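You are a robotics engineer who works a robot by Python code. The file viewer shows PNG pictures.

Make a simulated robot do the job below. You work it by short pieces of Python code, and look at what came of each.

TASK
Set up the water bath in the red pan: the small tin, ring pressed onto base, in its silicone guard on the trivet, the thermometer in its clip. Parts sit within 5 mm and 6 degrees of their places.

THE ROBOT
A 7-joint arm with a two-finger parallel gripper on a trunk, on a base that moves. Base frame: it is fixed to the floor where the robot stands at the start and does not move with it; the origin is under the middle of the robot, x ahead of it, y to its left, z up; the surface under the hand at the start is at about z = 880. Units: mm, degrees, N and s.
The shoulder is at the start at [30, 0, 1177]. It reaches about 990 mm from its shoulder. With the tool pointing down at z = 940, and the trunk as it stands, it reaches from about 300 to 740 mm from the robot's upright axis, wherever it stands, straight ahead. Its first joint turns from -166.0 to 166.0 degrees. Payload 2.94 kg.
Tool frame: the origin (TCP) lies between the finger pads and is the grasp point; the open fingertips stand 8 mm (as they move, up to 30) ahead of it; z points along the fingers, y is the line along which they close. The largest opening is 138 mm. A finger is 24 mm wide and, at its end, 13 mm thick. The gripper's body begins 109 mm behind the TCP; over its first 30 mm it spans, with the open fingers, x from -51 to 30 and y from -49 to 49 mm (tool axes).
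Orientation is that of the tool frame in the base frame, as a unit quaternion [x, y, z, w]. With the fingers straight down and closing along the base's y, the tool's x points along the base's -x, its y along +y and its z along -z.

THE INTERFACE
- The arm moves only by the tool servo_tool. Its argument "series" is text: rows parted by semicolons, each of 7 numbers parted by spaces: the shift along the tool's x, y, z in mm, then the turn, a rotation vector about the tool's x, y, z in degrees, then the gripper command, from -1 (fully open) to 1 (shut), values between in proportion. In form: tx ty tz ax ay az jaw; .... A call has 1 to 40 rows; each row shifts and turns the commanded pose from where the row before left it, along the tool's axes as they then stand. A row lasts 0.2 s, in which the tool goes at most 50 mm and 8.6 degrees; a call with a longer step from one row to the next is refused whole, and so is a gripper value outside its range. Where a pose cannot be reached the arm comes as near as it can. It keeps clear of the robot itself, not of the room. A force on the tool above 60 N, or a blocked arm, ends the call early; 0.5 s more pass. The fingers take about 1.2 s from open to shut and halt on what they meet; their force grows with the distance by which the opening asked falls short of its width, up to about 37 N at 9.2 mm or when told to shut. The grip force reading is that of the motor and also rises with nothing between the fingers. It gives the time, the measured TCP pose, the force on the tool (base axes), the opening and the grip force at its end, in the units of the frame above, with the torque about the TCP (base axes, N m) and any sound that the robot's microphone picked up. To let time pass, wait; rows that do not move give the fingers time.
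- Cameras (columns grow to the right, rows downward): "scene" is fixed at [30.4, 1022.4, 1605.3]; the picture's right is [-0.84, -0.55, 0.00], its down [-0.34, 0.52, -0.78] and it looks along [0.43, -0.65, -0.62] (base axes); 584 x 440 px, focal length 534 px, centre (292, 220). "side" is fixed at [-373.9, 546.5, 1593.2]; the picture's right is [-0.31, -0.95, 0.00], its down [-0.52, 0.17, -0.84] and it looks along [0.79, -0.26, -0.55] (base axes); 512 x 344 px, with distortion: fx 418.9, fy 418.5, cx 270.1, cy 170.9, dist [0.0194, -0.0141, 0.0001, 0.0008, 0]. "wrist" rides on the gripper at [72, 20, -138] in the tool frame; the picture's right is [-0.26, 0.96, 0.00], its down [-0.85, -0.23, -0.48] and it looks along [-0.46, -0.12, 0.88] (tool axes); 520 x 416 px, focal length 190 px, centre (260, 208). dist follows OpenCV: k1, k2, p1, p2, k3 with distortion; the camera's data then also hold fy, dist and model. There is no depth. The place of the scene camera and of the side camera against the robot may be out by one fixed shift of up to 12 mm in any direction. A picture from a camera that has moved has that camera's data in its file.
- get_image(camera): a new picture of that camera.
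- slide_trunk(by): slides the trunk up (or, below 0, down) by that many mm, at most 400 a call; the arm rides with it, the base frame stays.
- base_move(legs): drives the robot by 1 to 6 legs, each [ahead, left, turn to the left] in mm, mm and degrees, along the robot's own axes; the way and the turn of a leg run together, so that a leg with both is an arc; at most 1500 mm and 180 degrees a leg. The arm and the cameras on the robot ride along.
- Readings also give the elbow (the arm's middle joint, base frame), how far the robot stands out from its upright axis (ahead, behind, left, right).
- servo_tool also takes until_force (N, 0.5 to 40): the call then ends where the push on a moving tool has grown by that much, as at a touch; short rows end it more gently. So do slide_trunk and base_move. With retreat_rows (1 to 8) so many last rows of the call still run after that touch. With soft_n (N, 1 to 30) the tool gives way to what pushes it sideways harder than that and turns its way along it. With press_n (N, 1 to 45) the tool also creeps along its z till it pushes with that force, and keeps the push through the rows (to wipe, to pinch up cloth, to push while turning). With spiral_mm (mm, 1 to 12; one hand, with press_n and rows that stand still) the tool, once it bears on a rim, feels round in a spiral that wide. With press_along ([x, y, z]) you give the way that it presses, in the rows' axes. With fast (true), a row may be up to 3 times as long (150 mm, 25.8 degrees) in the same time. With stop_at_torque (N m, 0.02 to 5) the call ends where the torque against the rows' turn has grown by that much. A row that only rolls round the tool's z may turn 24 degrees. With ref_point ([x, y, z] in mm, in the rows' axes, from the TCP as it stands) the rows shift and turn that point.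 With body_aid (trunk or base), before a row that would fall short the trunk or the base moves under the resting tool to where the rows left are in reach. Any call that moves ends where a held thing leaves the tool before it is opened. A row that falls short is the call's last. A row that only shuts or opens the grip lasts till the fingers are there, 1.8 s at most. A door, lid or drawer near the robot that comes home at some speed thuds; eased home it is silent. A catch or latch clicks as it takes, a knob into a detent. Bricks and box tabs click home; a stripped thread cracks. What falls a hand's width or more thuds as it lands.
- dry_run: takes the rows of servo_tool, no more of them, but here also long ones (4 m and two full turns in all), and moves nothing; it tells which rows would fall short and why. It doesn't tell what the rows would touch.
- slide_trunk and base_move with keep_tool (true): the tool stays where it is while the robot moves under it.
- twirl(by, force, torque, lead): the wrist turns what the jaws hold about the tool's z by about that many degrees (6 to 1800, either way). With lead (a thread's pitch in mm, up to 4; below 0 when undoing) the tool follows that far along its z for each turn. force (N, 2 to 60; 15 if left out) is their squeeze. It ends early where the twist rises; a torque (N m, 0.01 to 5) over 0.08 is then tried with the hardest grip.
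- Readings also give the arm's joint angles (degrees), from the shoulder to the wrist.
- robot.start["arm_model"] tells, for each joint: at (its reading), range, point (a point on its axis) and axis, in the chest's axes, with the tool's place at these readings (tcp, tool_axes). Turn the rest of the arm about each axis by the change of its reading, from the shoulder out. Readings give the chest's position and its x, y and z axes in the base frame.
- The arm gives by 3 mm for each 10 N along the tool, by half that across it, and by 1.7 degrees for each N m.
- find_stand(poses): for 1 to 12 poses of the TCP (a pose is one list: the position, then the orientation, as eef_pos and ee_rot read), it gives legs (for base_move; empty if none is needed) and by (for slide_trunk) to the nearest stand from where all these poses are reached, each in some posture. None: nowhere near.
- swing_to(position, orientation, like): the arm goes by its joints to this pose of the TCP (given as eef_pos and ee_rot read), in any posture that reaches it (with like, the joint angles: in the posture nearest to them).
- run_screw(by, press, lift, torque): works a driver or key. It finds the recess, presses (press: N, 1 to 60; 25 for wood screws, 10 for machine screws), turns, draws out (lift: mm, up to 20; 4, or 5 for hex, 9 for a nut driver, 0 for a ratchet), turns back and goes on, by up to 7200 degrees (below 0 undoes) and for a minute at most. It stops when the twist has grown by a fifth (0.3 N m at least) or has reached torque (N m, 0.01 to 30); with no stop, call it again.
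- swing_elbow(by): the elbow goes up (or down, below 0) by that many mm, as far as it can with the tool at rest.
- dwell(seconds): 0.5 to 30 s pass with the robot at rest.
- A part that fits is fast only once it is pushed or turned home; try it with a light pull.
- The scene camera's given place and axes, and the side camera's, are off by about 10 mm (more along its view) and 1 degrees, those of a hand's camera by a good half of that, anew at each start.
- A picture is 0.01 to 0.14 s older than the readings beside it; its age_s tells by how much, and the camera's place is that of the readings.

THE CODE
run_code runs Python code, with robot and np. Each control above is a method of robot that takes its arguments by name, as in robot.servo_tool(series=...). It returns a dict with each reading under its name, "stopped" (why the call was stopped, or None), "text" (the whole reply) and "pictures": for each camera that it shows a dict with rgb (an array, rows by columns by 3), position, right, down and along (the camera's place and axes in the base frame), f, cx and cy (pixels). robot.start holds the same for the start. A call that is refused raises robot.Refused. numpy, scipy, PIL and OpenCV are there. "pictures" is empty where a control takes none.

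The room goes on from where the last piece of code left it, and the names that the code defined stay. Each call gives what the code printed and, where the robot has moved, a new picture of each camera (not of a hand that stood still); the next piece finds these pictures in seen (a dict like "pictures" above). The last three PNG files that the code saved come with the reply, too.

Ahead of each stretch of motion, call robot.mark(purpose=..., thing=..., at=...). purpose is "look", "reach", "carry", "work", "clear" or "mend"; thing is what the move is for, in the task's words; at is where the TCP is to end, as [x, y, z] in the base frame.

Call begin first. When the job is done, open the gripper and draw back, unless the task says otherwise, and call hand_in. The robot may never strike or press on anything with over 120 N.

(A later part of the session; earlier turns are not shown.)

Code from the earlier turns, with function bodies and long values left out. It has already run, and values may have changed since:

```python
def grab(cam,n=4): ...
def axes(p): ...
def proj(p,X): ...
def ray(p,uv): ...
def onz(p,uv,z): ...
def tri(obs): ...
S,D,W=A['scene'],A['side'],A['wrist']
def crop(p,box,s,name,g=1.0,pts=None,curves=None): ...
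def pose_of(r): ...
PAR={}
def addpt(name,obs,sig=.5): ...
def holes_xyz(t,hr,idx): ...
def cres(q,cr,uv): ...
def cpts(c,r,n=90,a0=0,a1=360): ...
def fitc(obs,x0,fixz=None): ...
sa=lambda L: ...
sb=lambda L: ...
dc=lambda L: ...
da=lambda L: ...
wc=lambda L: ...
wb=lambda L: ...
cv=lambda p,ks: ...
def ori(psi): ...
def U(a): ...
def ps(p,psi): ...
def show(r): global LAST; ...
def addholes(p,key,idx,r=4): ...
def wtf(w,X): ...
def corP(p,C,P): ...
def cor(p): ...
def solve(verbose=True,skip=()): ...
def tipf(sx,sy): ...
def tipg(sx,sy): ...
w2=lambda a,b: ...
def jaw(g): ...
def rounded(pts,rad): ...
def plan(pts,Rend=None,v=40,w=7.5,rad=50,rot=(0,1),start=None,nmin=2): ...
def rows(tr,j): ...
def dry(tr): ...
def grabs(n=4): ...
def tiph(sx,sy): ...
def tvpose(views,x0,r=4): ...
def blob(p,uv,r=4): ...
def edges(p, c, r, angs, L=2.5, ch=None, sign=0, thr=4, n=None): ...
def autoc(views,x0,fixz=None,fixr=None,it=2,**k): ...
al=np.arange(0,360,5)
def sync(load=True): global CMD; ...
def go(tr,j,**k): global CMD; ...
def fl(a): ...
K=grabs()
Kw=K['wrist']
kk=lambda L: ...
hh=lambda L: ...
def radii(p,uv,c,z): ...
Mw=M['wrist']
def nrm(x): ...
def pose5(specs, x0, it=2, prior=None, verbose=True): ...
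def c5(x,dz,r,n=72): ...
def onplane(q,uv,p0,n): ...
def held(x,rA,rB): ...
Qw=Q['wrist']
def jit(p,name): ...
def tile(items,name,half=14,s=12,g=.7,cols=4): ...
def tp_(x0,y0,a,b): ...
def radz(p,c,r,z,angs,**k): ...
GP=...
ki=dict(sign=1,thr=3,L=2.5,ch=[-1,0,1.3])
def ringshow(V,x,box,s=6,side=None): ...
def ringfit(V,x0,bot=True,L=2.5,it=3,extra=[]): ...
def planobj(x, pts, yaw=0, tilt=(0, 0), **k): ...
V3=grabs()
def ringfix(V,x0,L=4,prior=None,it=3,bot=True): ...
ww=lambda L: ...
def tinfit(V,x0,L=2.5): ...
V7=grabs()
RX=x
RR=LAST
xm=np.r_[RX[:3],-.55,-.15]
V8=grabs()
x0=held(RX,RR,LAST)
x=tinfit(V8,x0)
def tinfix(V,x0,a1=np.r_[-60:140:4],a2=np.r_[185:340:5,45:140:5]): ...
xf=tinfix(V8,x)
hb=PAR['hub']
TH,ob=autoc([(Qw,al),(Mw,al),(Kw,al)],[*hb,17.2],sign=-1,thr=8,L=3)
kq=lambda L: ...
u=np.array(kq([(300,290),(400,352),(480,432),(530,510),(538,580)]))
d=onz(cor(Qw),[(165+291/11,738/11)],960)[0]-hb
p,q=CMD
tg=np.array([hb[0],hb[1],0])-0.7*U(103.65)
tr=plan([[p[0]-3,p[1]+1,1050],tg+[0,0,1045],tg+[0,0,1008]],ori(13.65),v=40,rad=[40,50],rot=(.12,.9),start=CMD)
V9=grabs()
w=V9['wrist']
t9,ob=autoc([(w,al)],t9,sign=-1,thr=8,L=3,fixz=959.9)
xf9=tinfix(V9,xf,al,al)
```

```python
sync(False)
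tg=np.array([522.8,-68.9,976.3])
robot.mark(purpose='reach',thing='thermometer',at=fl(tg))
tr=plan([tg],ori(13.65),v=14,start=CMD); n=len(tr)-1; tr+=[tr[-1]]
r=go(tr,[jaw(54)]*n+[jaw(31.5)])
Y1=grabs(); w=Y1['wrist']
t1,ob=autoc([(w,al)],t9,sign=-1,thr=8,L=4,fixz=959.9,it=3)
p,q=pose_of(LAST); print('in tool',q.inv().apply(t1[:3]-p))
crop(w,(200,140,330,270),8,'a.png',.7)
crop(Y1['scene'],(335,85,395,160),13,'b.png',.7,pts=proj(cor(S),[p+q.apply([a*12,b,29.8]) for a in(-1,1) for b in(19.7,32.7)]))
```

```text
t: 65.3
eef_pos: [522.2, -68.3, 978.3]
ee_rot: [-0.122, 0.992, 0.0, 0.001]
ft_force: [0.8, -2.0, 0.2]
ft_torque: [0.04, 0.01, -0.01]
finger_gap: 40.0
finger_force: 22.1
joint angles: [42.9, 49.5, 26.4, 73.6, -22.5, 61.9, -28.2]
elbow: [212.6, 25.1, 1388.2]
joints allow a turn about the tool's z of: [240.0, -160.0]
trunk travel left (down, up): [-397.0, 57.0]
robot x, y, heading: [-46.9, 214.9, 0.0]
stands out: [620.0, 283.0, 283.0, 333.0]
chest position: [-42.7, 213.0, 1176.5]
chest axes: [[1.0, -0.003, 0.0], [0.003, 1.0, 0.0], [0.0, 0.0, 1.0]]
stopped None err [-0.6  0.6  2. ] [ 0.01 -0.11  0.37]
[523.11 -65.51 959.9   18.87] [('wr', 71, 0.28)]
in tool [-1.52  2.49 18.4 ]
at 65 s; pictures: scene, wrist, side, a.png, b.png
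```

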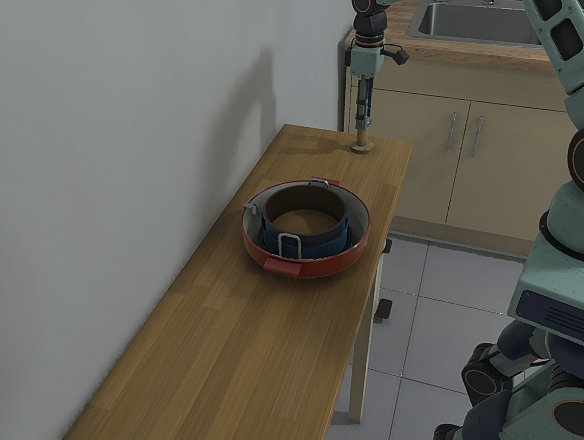

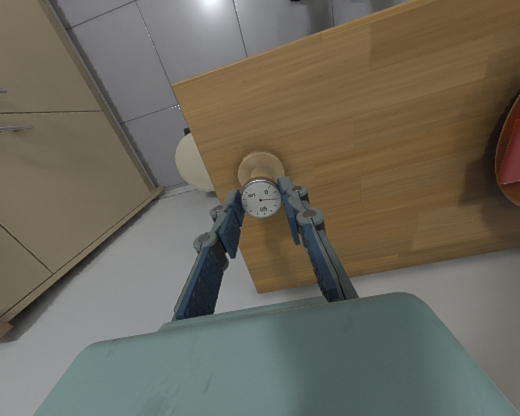

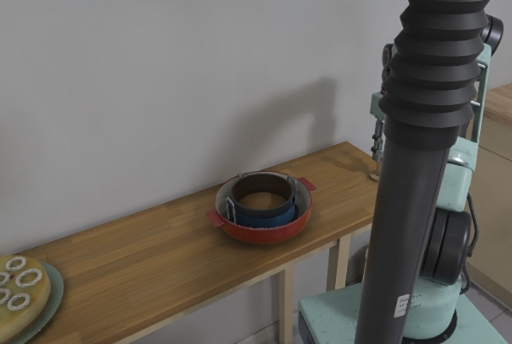

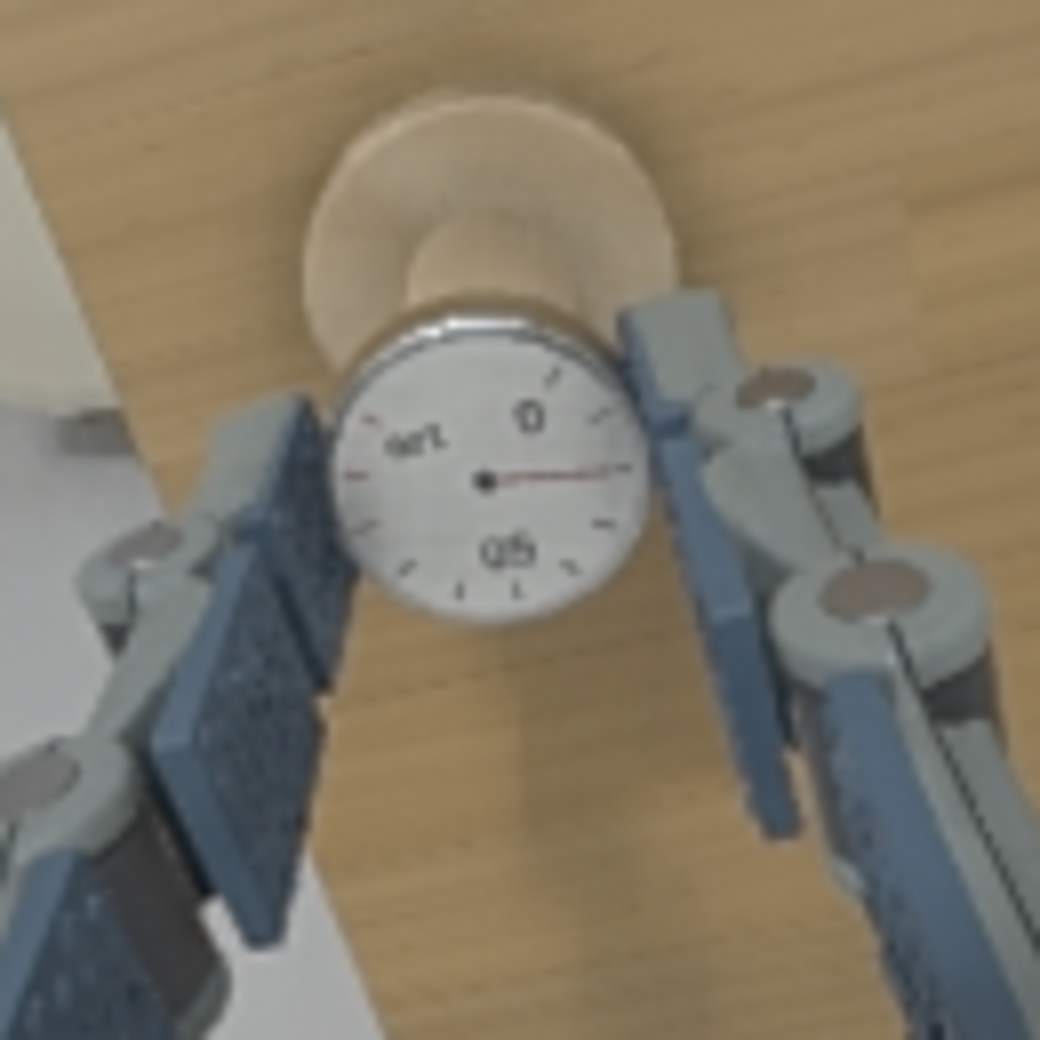

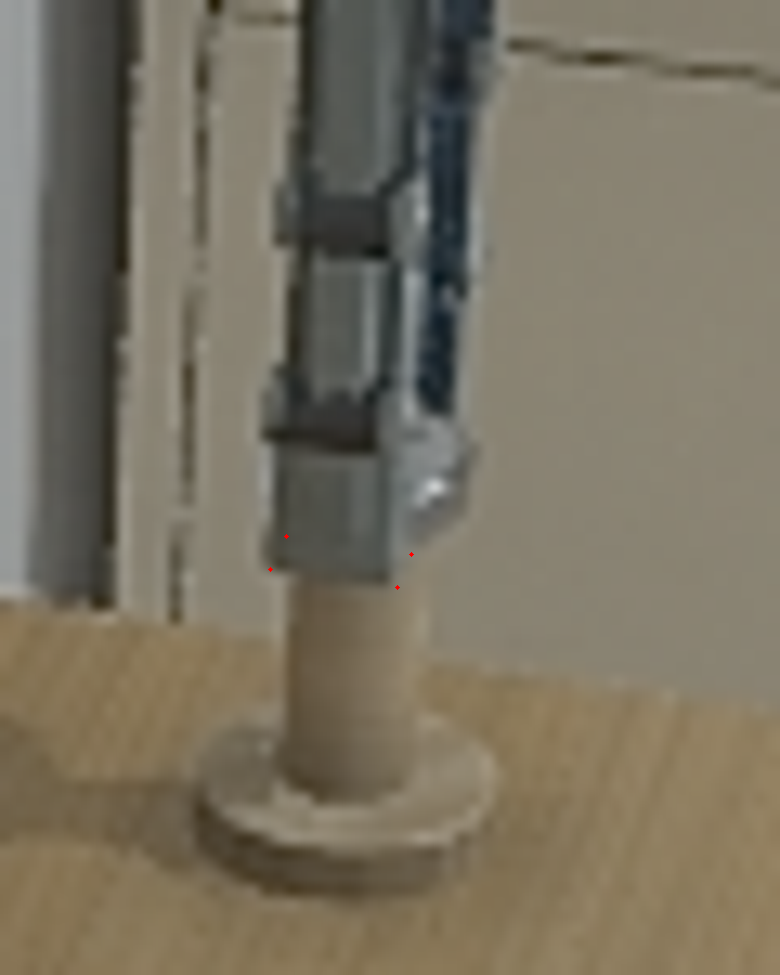

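```python
sync(False); p,q=CMD
robot.mark(purpose='carry',thing='thermometer',at=[559,343,978])
tr=plan([p+[0,0,92]],q,v=16,start=CMD)
r=go(tr,jaw(31.5))
Y2=grabs(); w=Y2['wrist']; p,q=pose_of(LAST)
crop(w,(215,140,315,240),11,'a.png',.7)
crop(Y2['scene'],(330,45,405,160),10,'b.png',.7,pts=proj(cor(S),[p+q.apply([-1,1,z]) for z in(28.4,68.4,78.4,88.4)]))
```

```text
t: 67.3
eef_pos: [522.4, -68.4, 1069.1]
ee_rot: [-0.122, 0.992, 0.0, 0.001]
ft_force: [-0.1, -0.3, -0.4]
ft_torque: [-0.01, -0.02, -0.02]
finger_gap: 40.0
finger_force: 22.1
joint angles: [42.8, 43.8, 27.5, 68.0, -19.6, 72.6, -30.4]
elbow: [196.6, 38.5, 1416.4]
joints allow a turn about the tool's z of: [230.0, -160.0]
trunk travel left (down, up): [-397.0, 57.0]
robot x, y, heading: [-46.9, 214.9, 0.0]
stands out: [620.0, 283.0, 283.0, 333.0]
chest position: [-42.7, 213.0, 1176.5]
chest axes: [[1.0, -0.003, 0.0], [0.003, 1.0, 0.0], [0.0, 0.0, 1.0]]
stopped None err [ 0.2 -0.1 -1.2] [0. 0. 0.]
at 67 s; pictures: scene, wrist, side, a.png, b.png
```

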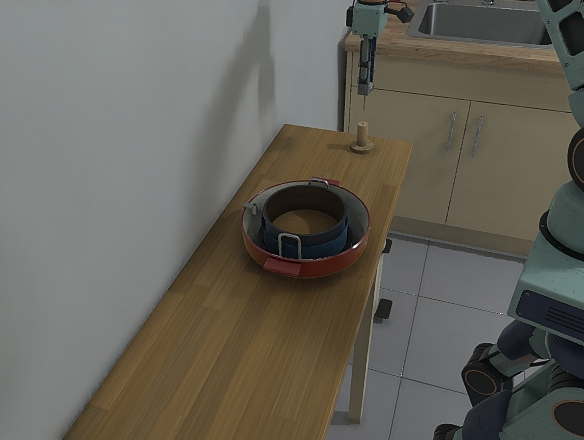

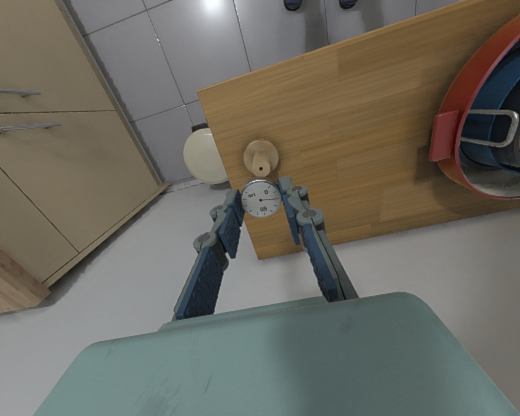

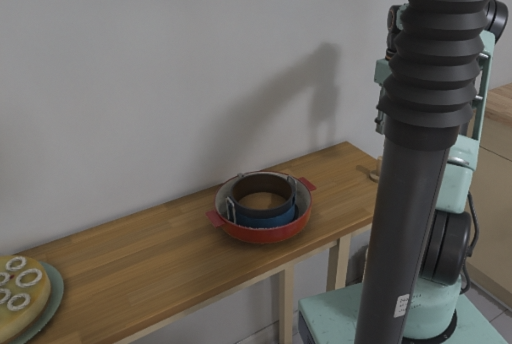

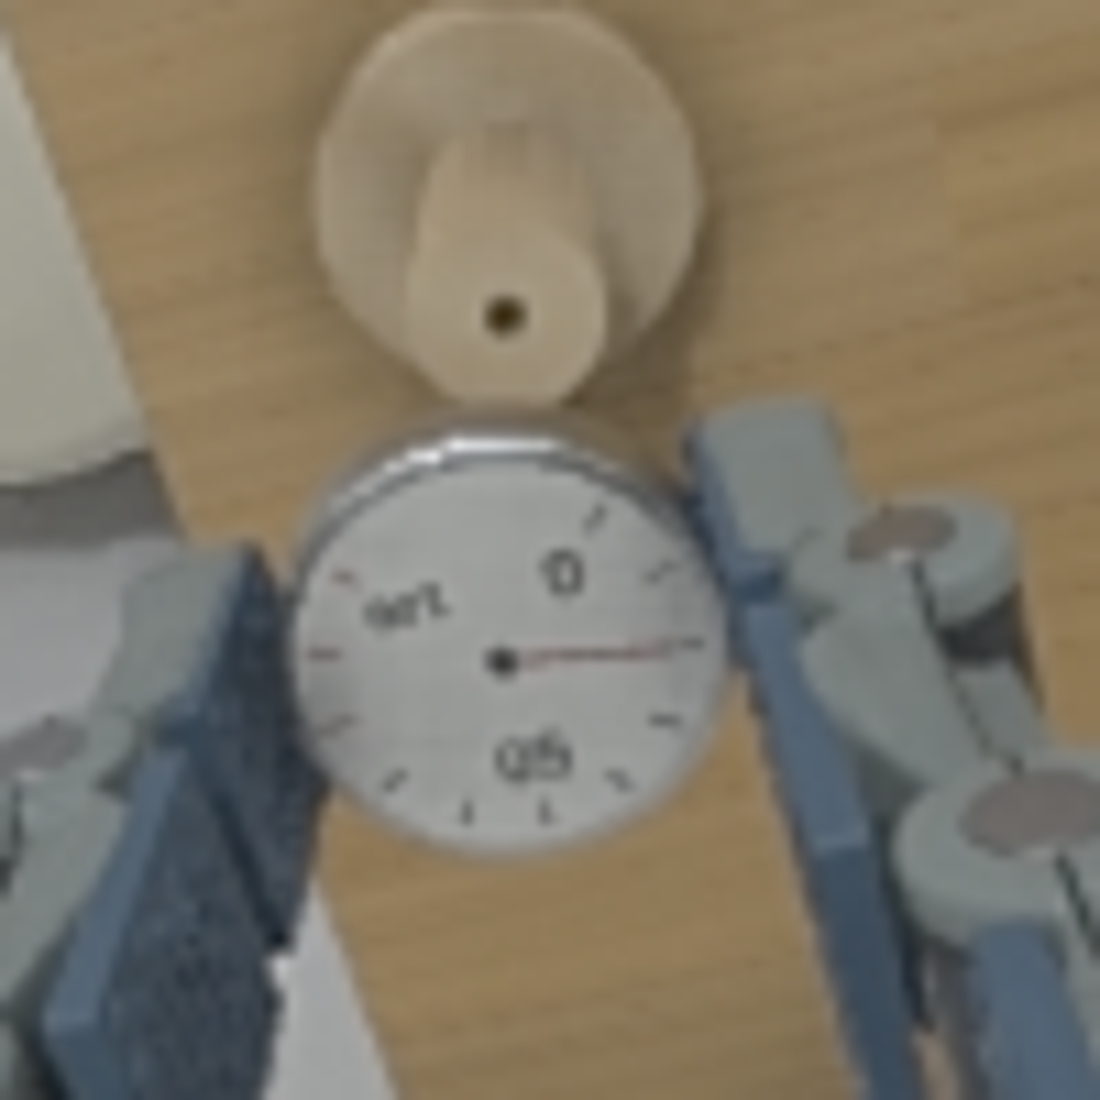

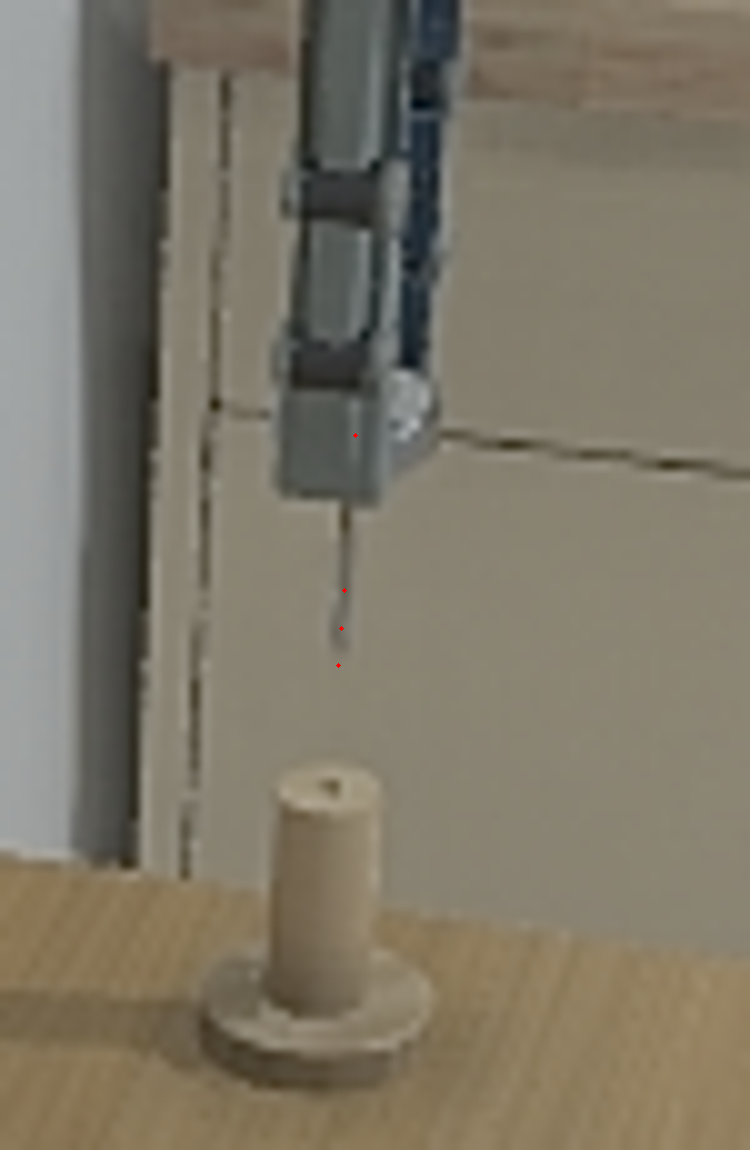

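```python
sync(False); p,q=CMD
cl=PAR['clip']; tg=np.array([cl[0],cl[1],0])-ori(13.65).apply([-1,1.5,0])
tr=plan([tg+[0,0,1078],tg+[0,0,1050]],ori(13.65),v=38,rad=26,start=CMD); print(len(tr)); dry(tr)
r=go(tr,jaw(31.5))
Y3=grabs(6); w=Y3['wrist']; p,q=pose_of(LAST)
st=[p+q.apply([-1,1.5,z]) for z in(45,65,85)]+[cl]
crop(w,(235,155,285,225),15,'a.png',.7,pts=proj(cor(w),st))
crop(Y3['scene'],(235,170,275,220),22,'b.png',.7,pts=proj(cor(S),st))
crop(Y3['side'],(225,148,261,188),26,'c.png',.7,pts=proj(cor(D),st))
```

```text
15
every row is in reach
t: 70.6
eef_pos: [560.4, 342.3, 1048.8]
ee_rot: [-0.118, 0.993, 0.001, 0.003]
ft_force: [-0.5, -1.4, -1.3]
ft_torque: [-0.02, -0.02, 0.0]
finger_gap: 40.0
finger_force: 22.2
joint angles: [5.4, 42.1, 30.2, 75.7, -21.5, 67.3, 12.8]
elbow: [251.7, 204.1, 1423.3]
joints allow a turn about the tool's z of: [200.0, -200.0]
trunk travel left (down, up): [-397.0, 57.0]
robot x, y, heading: [-46.9, 214.9, 0.0]
stands out: [655.0, 283.0, 283.0, 283.0]
chest position: [-42.7, 213.0, 1176.5]
chest axes: [[1.0, -0.003, 0.0], [0.003, 1.0, 0.0], [0.0, 0.0, 1.0]]
stopped None err [ 1.95  0.36 -1.2 ] [ 0.15 -0.33 -0.1 ]
at 71 s; pictures: scene, wrist, side, a.png, b.png, c.png
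```

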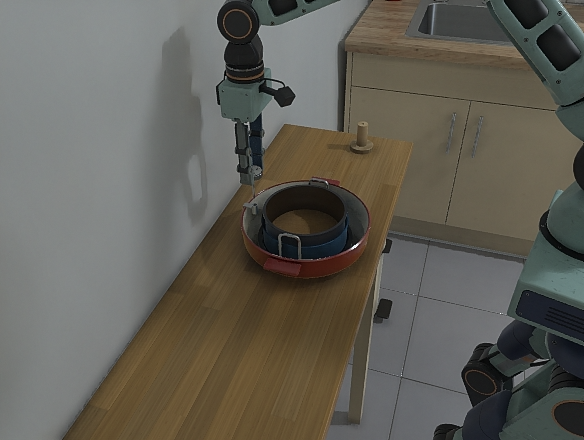

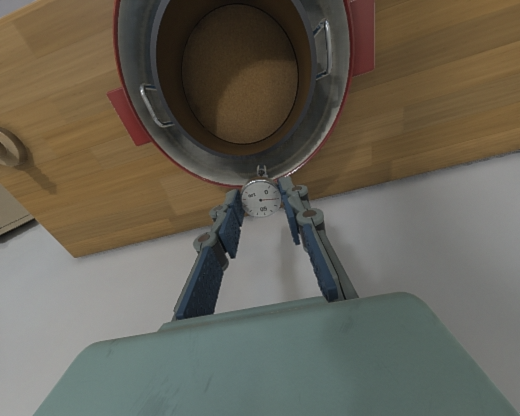

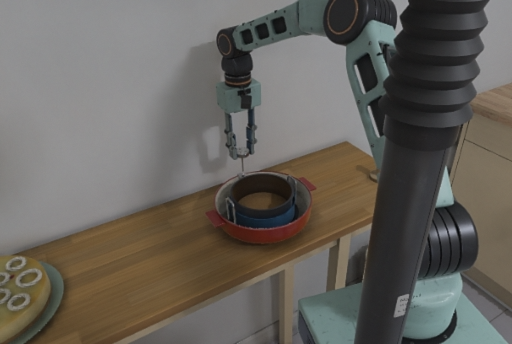

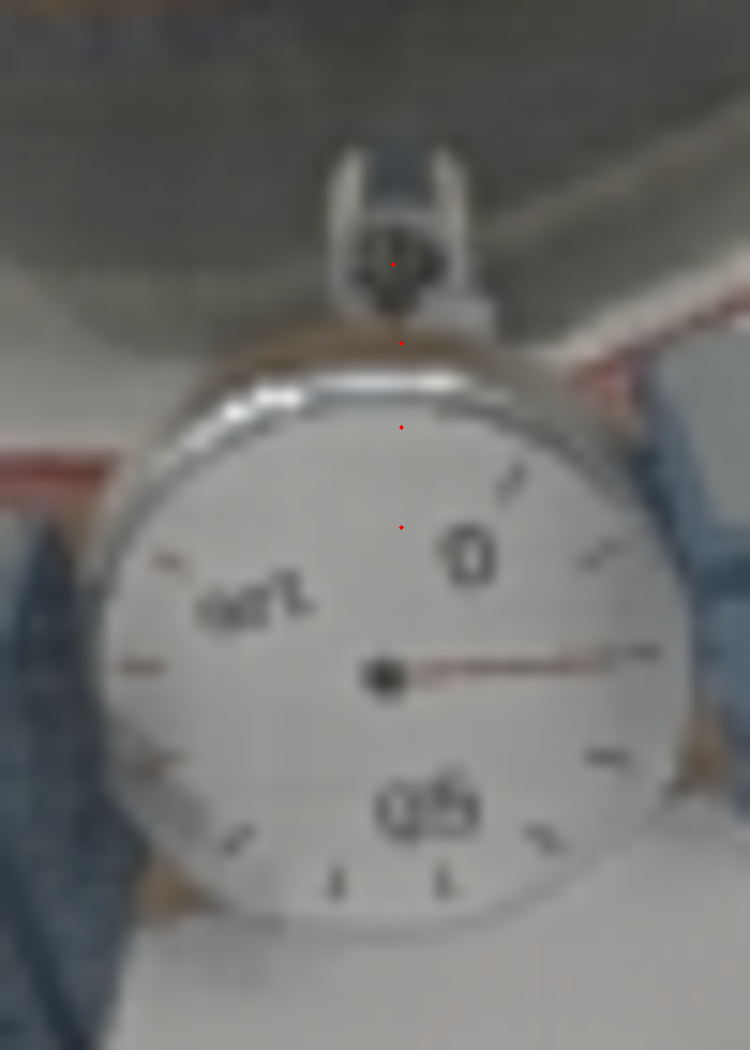

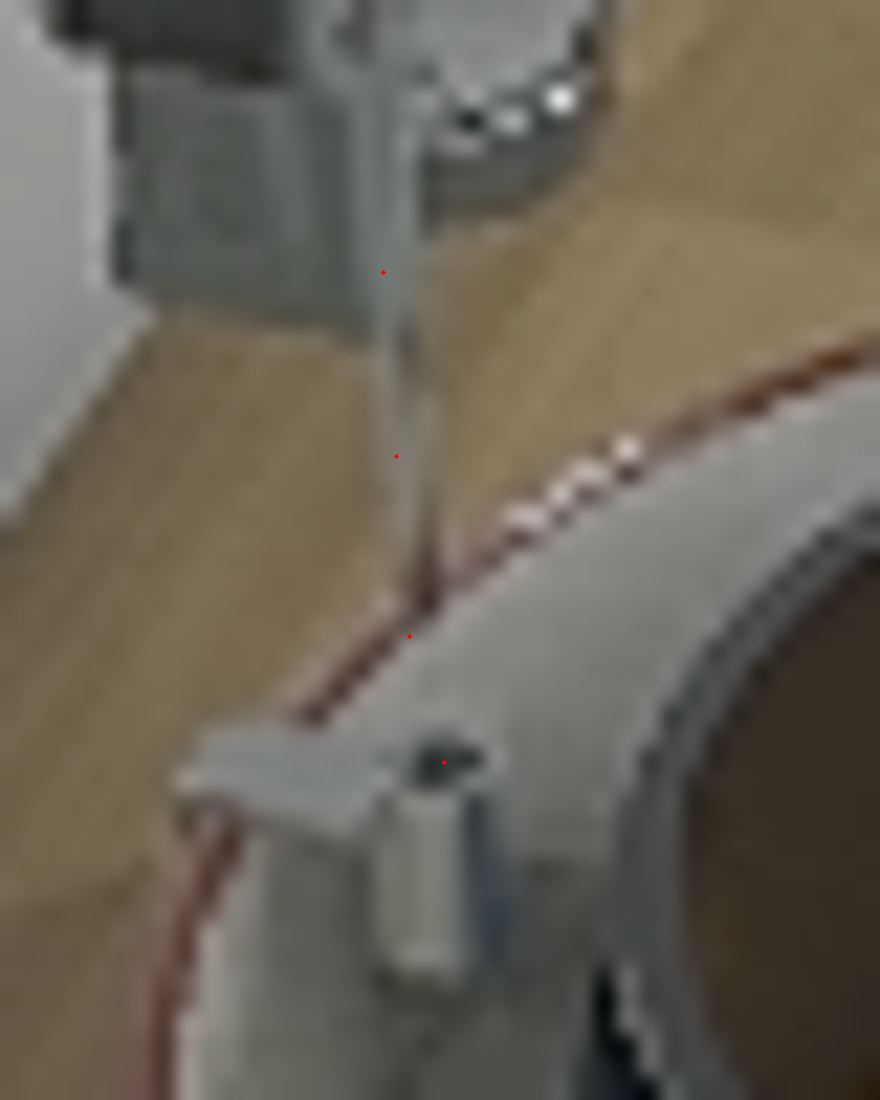

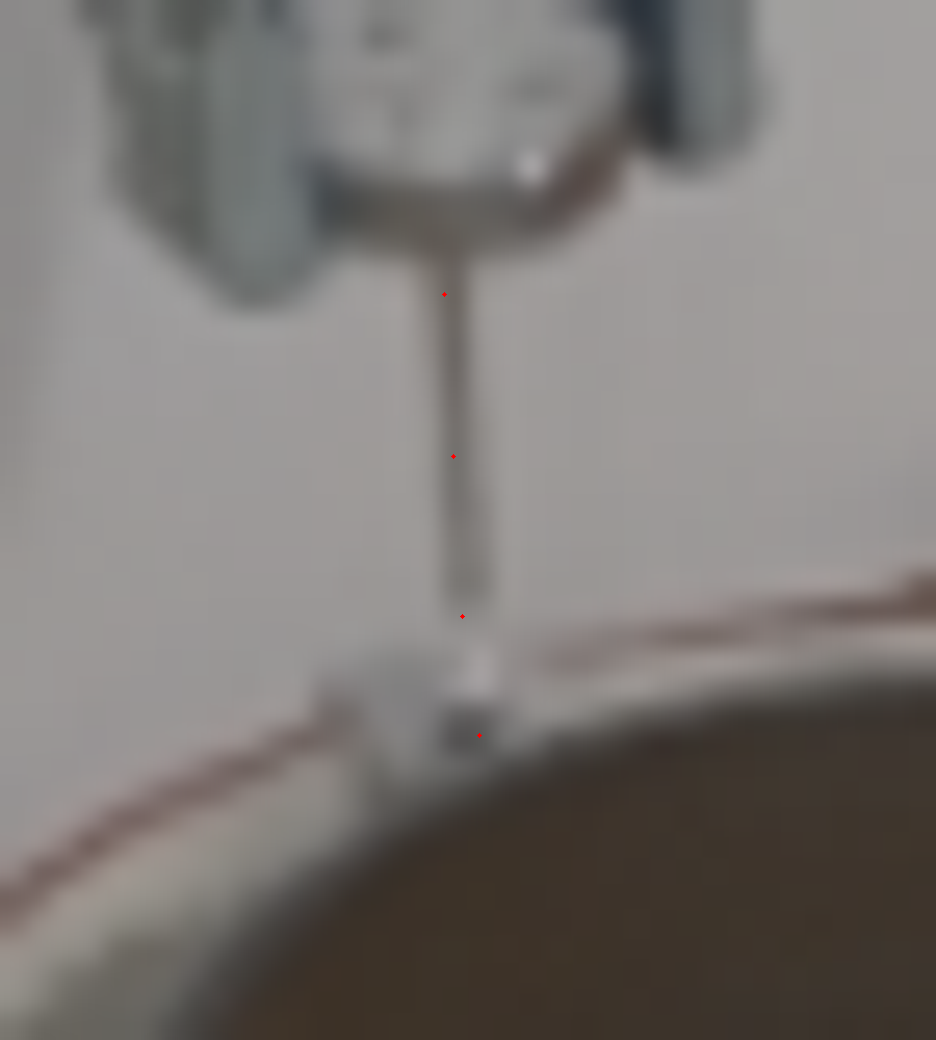

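```python
sync(False); p,q=CMD
d=np.array([-1.6,.2,0])
tr=[CMD,(p+d*.7+[0,0,-3],q)]+[(p+d-[0,0,z],q) for z in (7,11,14,17,20,24,29,34,39,44,49,54,59,63,66,68,70,71.5,73,74.5,76)]
r=go(tr,jaw(31.5),until_force=3.5)
Y4=grabs(); w=Y4['wrist']; p,q=pose_of(LAST)
crop(w,(200,130,330,260),8,'a.png',.7)
crop(Y4['scene'],(228,175,288,230),17,'b.png',.7)
crop(Y4['side'],(218,148,268,195),20,'c.png',.7)
```

```text
t: 75.0
eef_pos: [558.4, 341.3, 980.5]
ee_rot: [-0.117, 0.993, -0.001, 0.001]
ft_force: [2.1, 2.9, 1.4]
ft_torque: [0.04, -0.06, 0.02]
finger_gap: 40.0
finger_force: 22.3
joint angles: [5.1, 46.9, 29.2, 79.4, -24.5, 59.9, 15.0]
elbow: [269.5, 202.8, 1403.2]
joints allow a turn about the tool's z of: [200.0, -210.0]
trunk travel left (down, up): [-397.0, 57.0]
robot x, y, heading: [-46.9, 214.9, 0.0]
stands out: [654.0, 283.0, 283.0, 283.0]
chest position: [-42.6, 213.2, 1176.5]
chest axes: [[1.0, -0.003, -0.0002], [0.003, 1.0, -0.0002], [0.0002, 0.0002, 1.0]]
stopped in row 20: the force on the tool changed by as much as was asked; the commanded pose now lies on the row's line, as far along as the tool got
stopped stopped in row 20: the force on the tool changed by as much as was asked; the commanded pose now lies on the row's line, as far along as the tool got err [-0.4 -1.2  7.7] [-0.25  0.2  -0.11]
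at 75 s; pictures: scene, wrist, side, a.png, b.png, c.png
```

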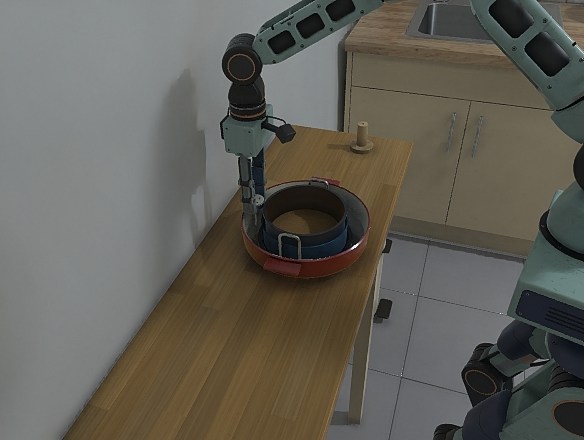

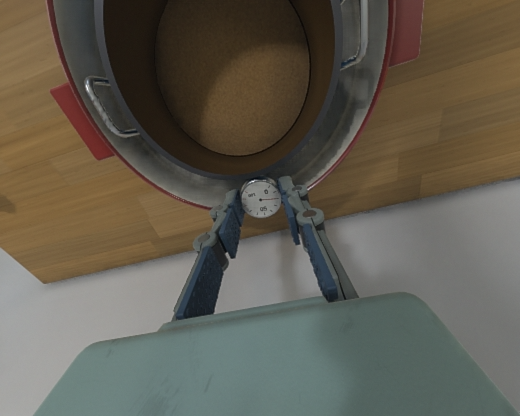

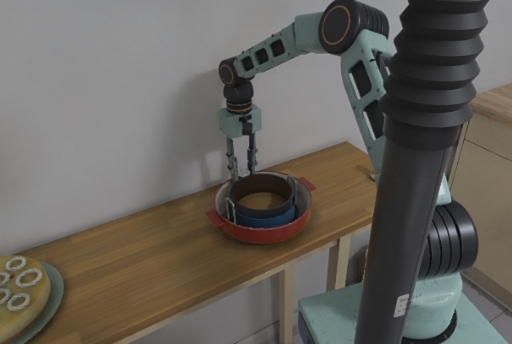

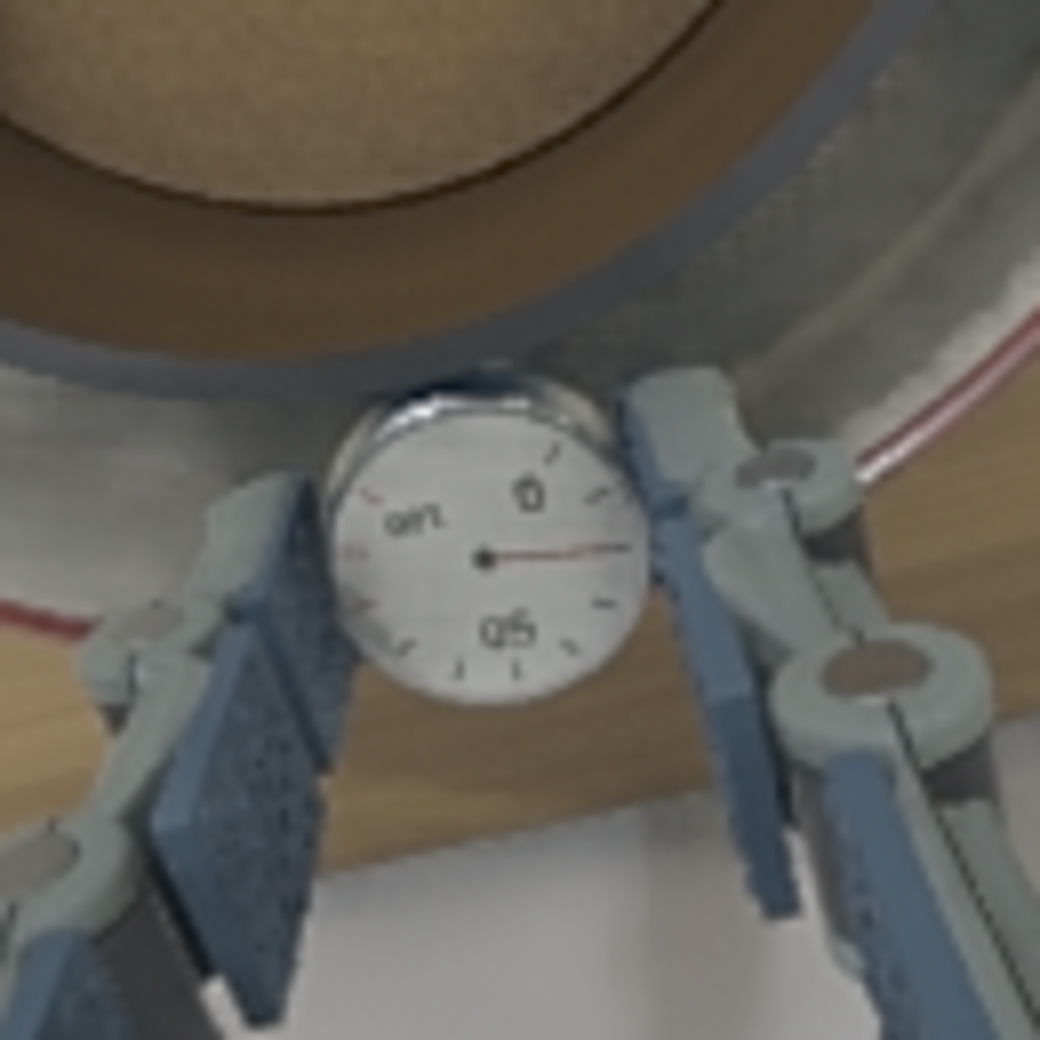

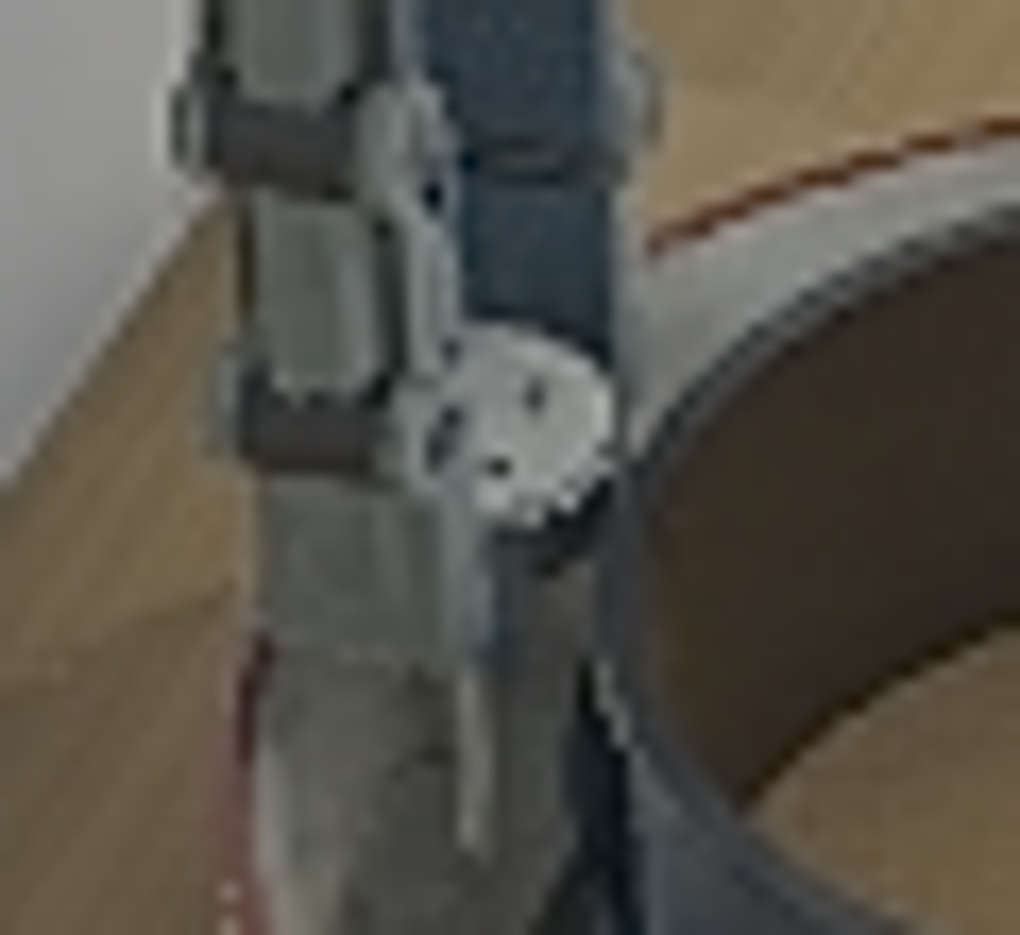

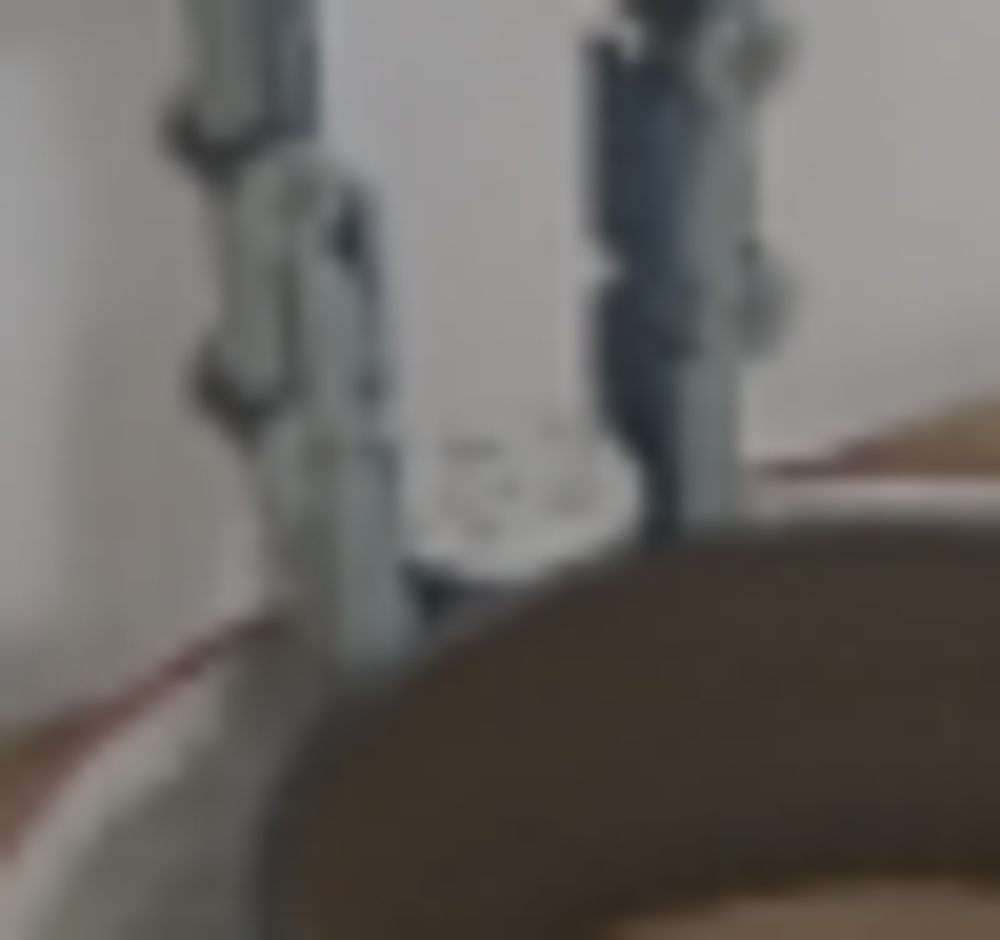

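```python
p,q=pose_of(LAST)
robot.mark(purpose='work',thing='thermometer',at=fl(p+[.4,.6,-1]))
d=q.inv().apply([.4,.6,0]); j=jaw(31.5)
r=robot.servo_tool(series='; '.join(['%.2f %.2f 0 0 0 0 %.3f'%(d[0],d[1],j)]+['0 0 0 0 0 0 %.3f'%j]*4),press_n=8); show(r)
Y5=grabs()
crop(Y5['scene'],(228,175,288,230),17,'b.png',.7)
```

```text
t: 76.2
eef_pos: [558.4, 341.3, 980.4]
ee_rot: [-0.118, 0.993, -0.002, 0.001]
ft_force: [0.0, 1.3, 7.4]
mean force: [0.3, 0.13, 7.74]
ft_torque: [0.0, 0.09, -0.01]
finger_gap: 40.0
finger_force: 22.8
joint angles: [5.0, 47.2, 29.1, 79.0, -24.5, 60.1, 15.0]
elbow: [272.0, 205.3, 1397.2]
joints allow a turn about the tool's z of: [200.0, -210.0]
trunk travel left (down, up): [-397.0, 57.0]
robot x, y, heading: [-46.9, 214.9, 0.0]
stands out: [654.0, 283.0, 283.0, 283.0]
chest position: [-44.6, 214.3, 1176.1]
chest axes: [[1.0, -0.003, 0.0008], [0.003, 1.0, 0.0001], [-0.0008, -0.0001, 1.0]]
at 76 s; pictures: scene, wrist, side, b.png
```

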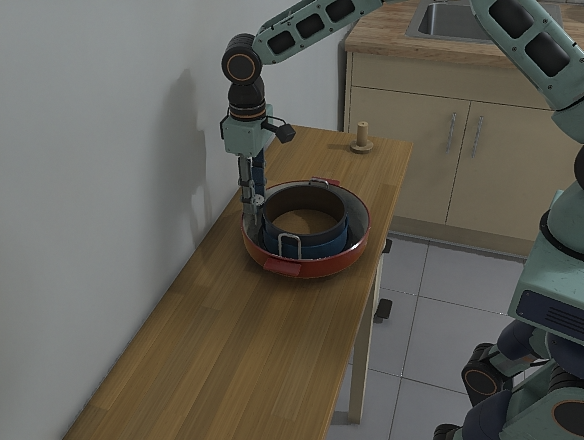

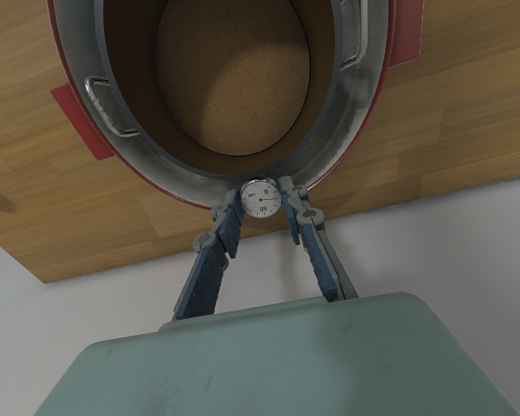

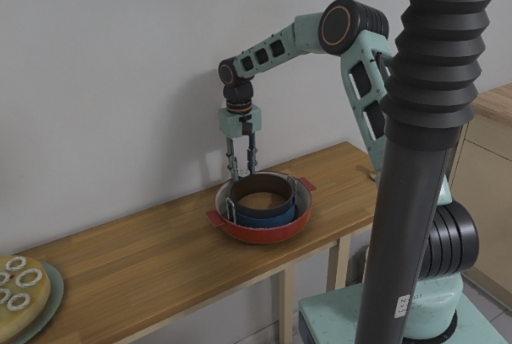

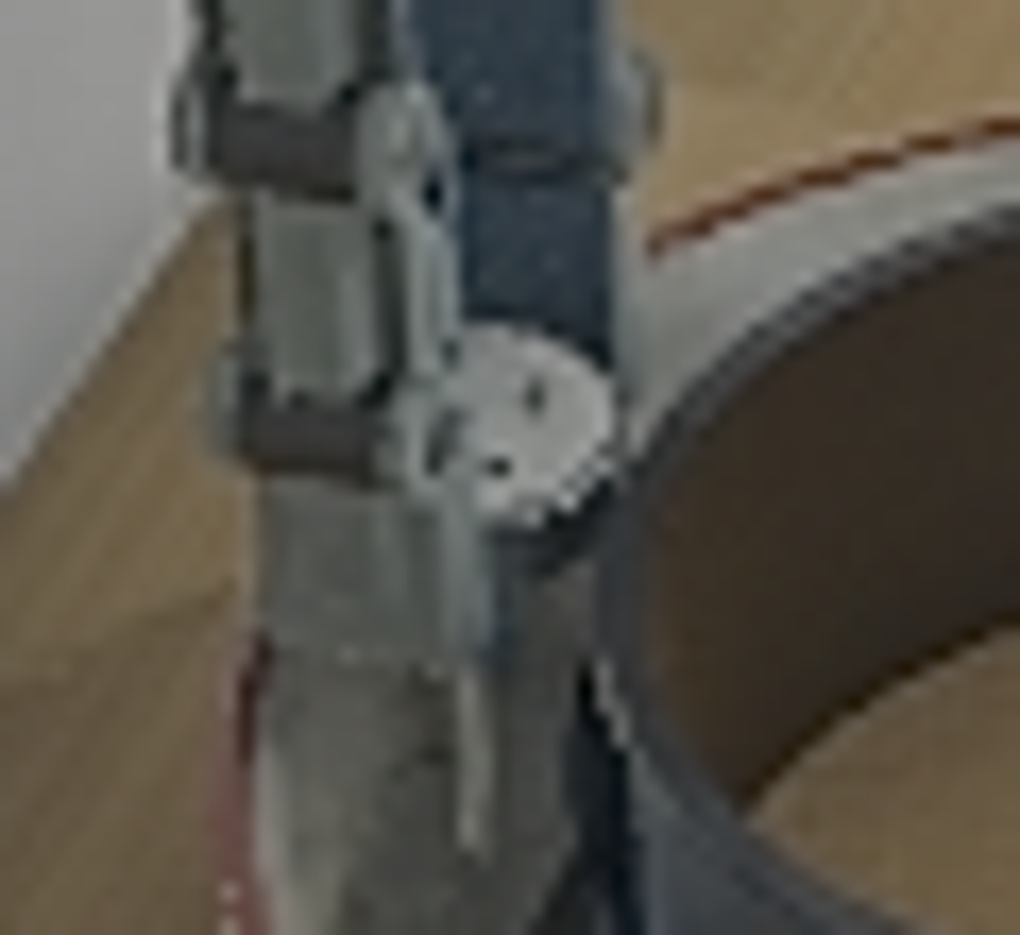

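```python
def zat(p,uv,xy):
    q=cor(p); d=ray(q,uv)[0]; t=((np.array(xy)-q['position'][:2])@d[:2])/(d[:2]@d[:2]); return q['position']+t*d
print('hub now',zat(D,(218+508/20,148+487/20),cl[:2]),'hole side',zat(D,(225+470/26,148+730/26),cl[:2]),'hole scene',zat(S,(235+447/22,170+762/22),cl[:2]))
print('stand top',zat(S,(330+330/10,45+787/10),hb[:2]),'hub in stand',zat(S,(220+716.5/5,90+148/5),hb[:2]))
crop(Y5['scene'],(228,175,288,230),17,'b.png',.7,curves=[proj(cor(S),cpts([*cl[:2],z],20,40)) for z in(960.2,950.5)])
```

```text
hub now [558.95 343.12 962.97] hole side [559.28 344.56 950.78] hole scene [558.86 343.47 950.05]
stand top [522.4  -65.75 948.21] hub in stand [522.41 -65.75 959.52]
at 76 s; pictures: b.png
```

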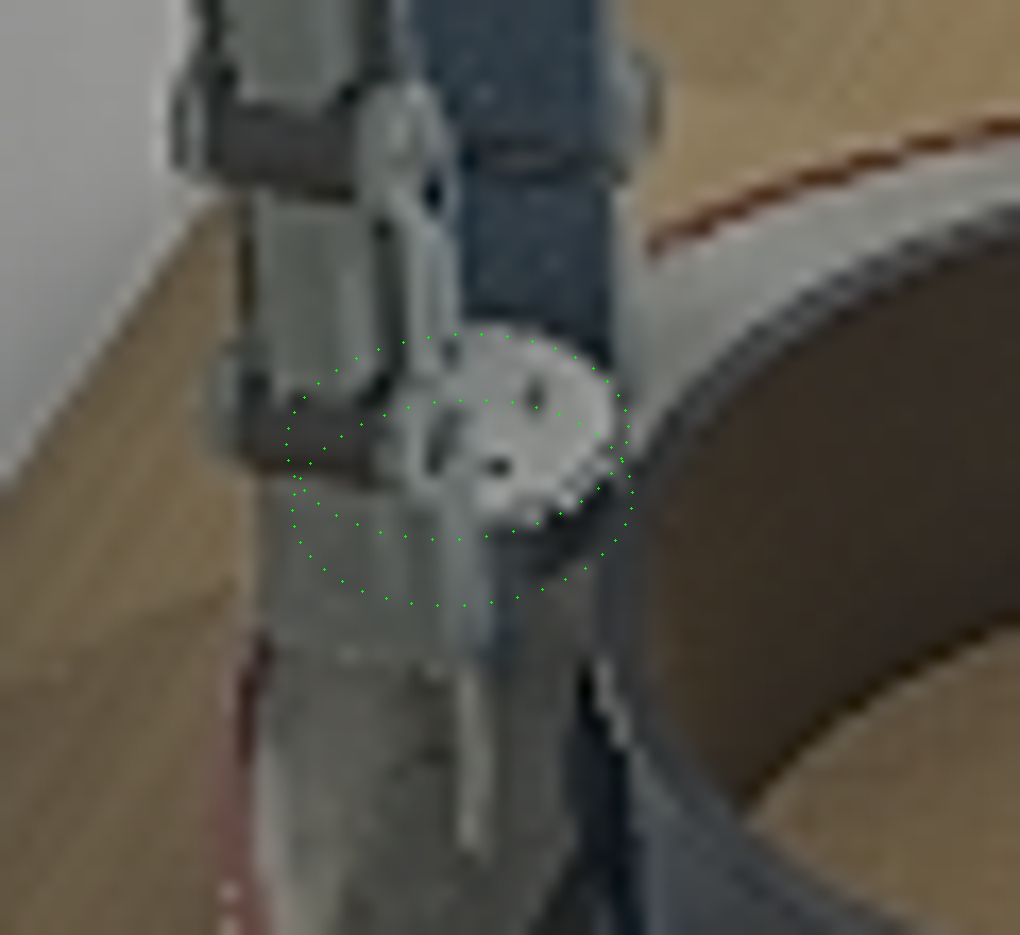

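```python
sync(); p,q=CMD
end=np.array([480,323,1140.])
robot.mark(purpose='clear',thing='thermometer',at=fl(end))
p1=p+[0,0,2.3]
tr=[CMD,(p1,q)]+plan([p+[0,0,95],end],q,v=30,rad=45,start=(p1,q))
n=len(tr)-1
r=go(tr,[jaw(58)]*6+[-1]*(n-6))
Z=grabs(6); w=Z['wrist']
print('pan'); pz,_=autoc([(w,al)],PAR['pan'],fixr=122.48,ch=[0,1,0],sign=-1,thr=8); _=autoc([(Z['scene'],al),(Z['side'],al)],PAR['pan'],fixr=122.48,ch=[0,1,0],sign=-1,thr=8)
print('tin'); tz,_=pose5([(w,0,75.37,al,dict(ki,L=2)),(w,-57.5,72.17,al,dict(sign=-1,thr=3,L=2,ch=[1,0,0]))],xf9,it=3); _=tinfix(Z,xf9,al,al)
print('guard'); _=autoc([(Z['scene'],np.r_[70:190:4]),(Z['side'],np.r_[115:225:4])],GP,fixr=83,fixz=940.5,ch=[-1,0,1],sign=1,thr=5)
crop(w,(180,80,340,240),7,'a.png',.65,pts=proj(cor(w),[[*cl[:2],962.3]]))
crop(Z['scene'],(225,150,385,290),7,'b.png',.6)
dif=np.abs(Z['scene']['f32']-K['scene']['f32']).mean(2)
crop({'rgb':np.dstack([np.clip(dif*5,0,255)]*3)},(225,150,385,290),6,'c.png')
```

```text
t: 78.9
eef_pos: [478.6, 322.6, 1138.9]
ee_rot: [-0.118, 0.993, 0.0, 0.001]
ft_force: [-0.4, -0.6, 0.2]
ft_torque: [-0.01, 0.01, 0.01]
finger_gap: 137.7
finger_force: 0.0
joint angles: [12.0, 24.6, 33.6, 88.6, -14.1, 71.0, 10.1]
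elbow: [160.9, 195.0, 1491.0]
joints allow a turn about the tool's z of: [170.0, -220.0]
trunk travel left (down, up): [-397.0, 57.0]
robot x, y, heading: [-46.9, 214.9, 0.0]
stands out: [576.0, 283.0, 283.0, 283.0]
chest position: [-43.4, 214.6, 1177.0]
chest axes: [[1.0, -0.003, 0.0], [0.003, 1.0, -0.0001], [0.0, 0.0001, 1.0]]
stopped None err [-1.4 -0.4 -1.1] [ 0.23  0.18 -0.02]
pan
[455.66 318.61 943.17 122.48] [('wr', 70, 0.1)]
[455.94 319.63 942.66 122.48] [('sc', 69, 0.39), ('si', 65, 0.2)]
tin
[455.05 320.3  966.54   0.22  -0.21] [('wr', 72, 0.1), ('wr', 72, 0.2)]
[456.27 320.98 965.74  -0.11  -0.11] [('sc', 70, 0.2), ('sc', 20, 0.1), ('si', 71, 0.2), ('si', 22, 1.42)]
guard
[458.46 319.54 940.5   83.  ] [('sc', 20, 0.19), ('si', 27, 0.25)]
at 79 s; pictures: scene, wrist, side, a.png, b.png, c.png
```

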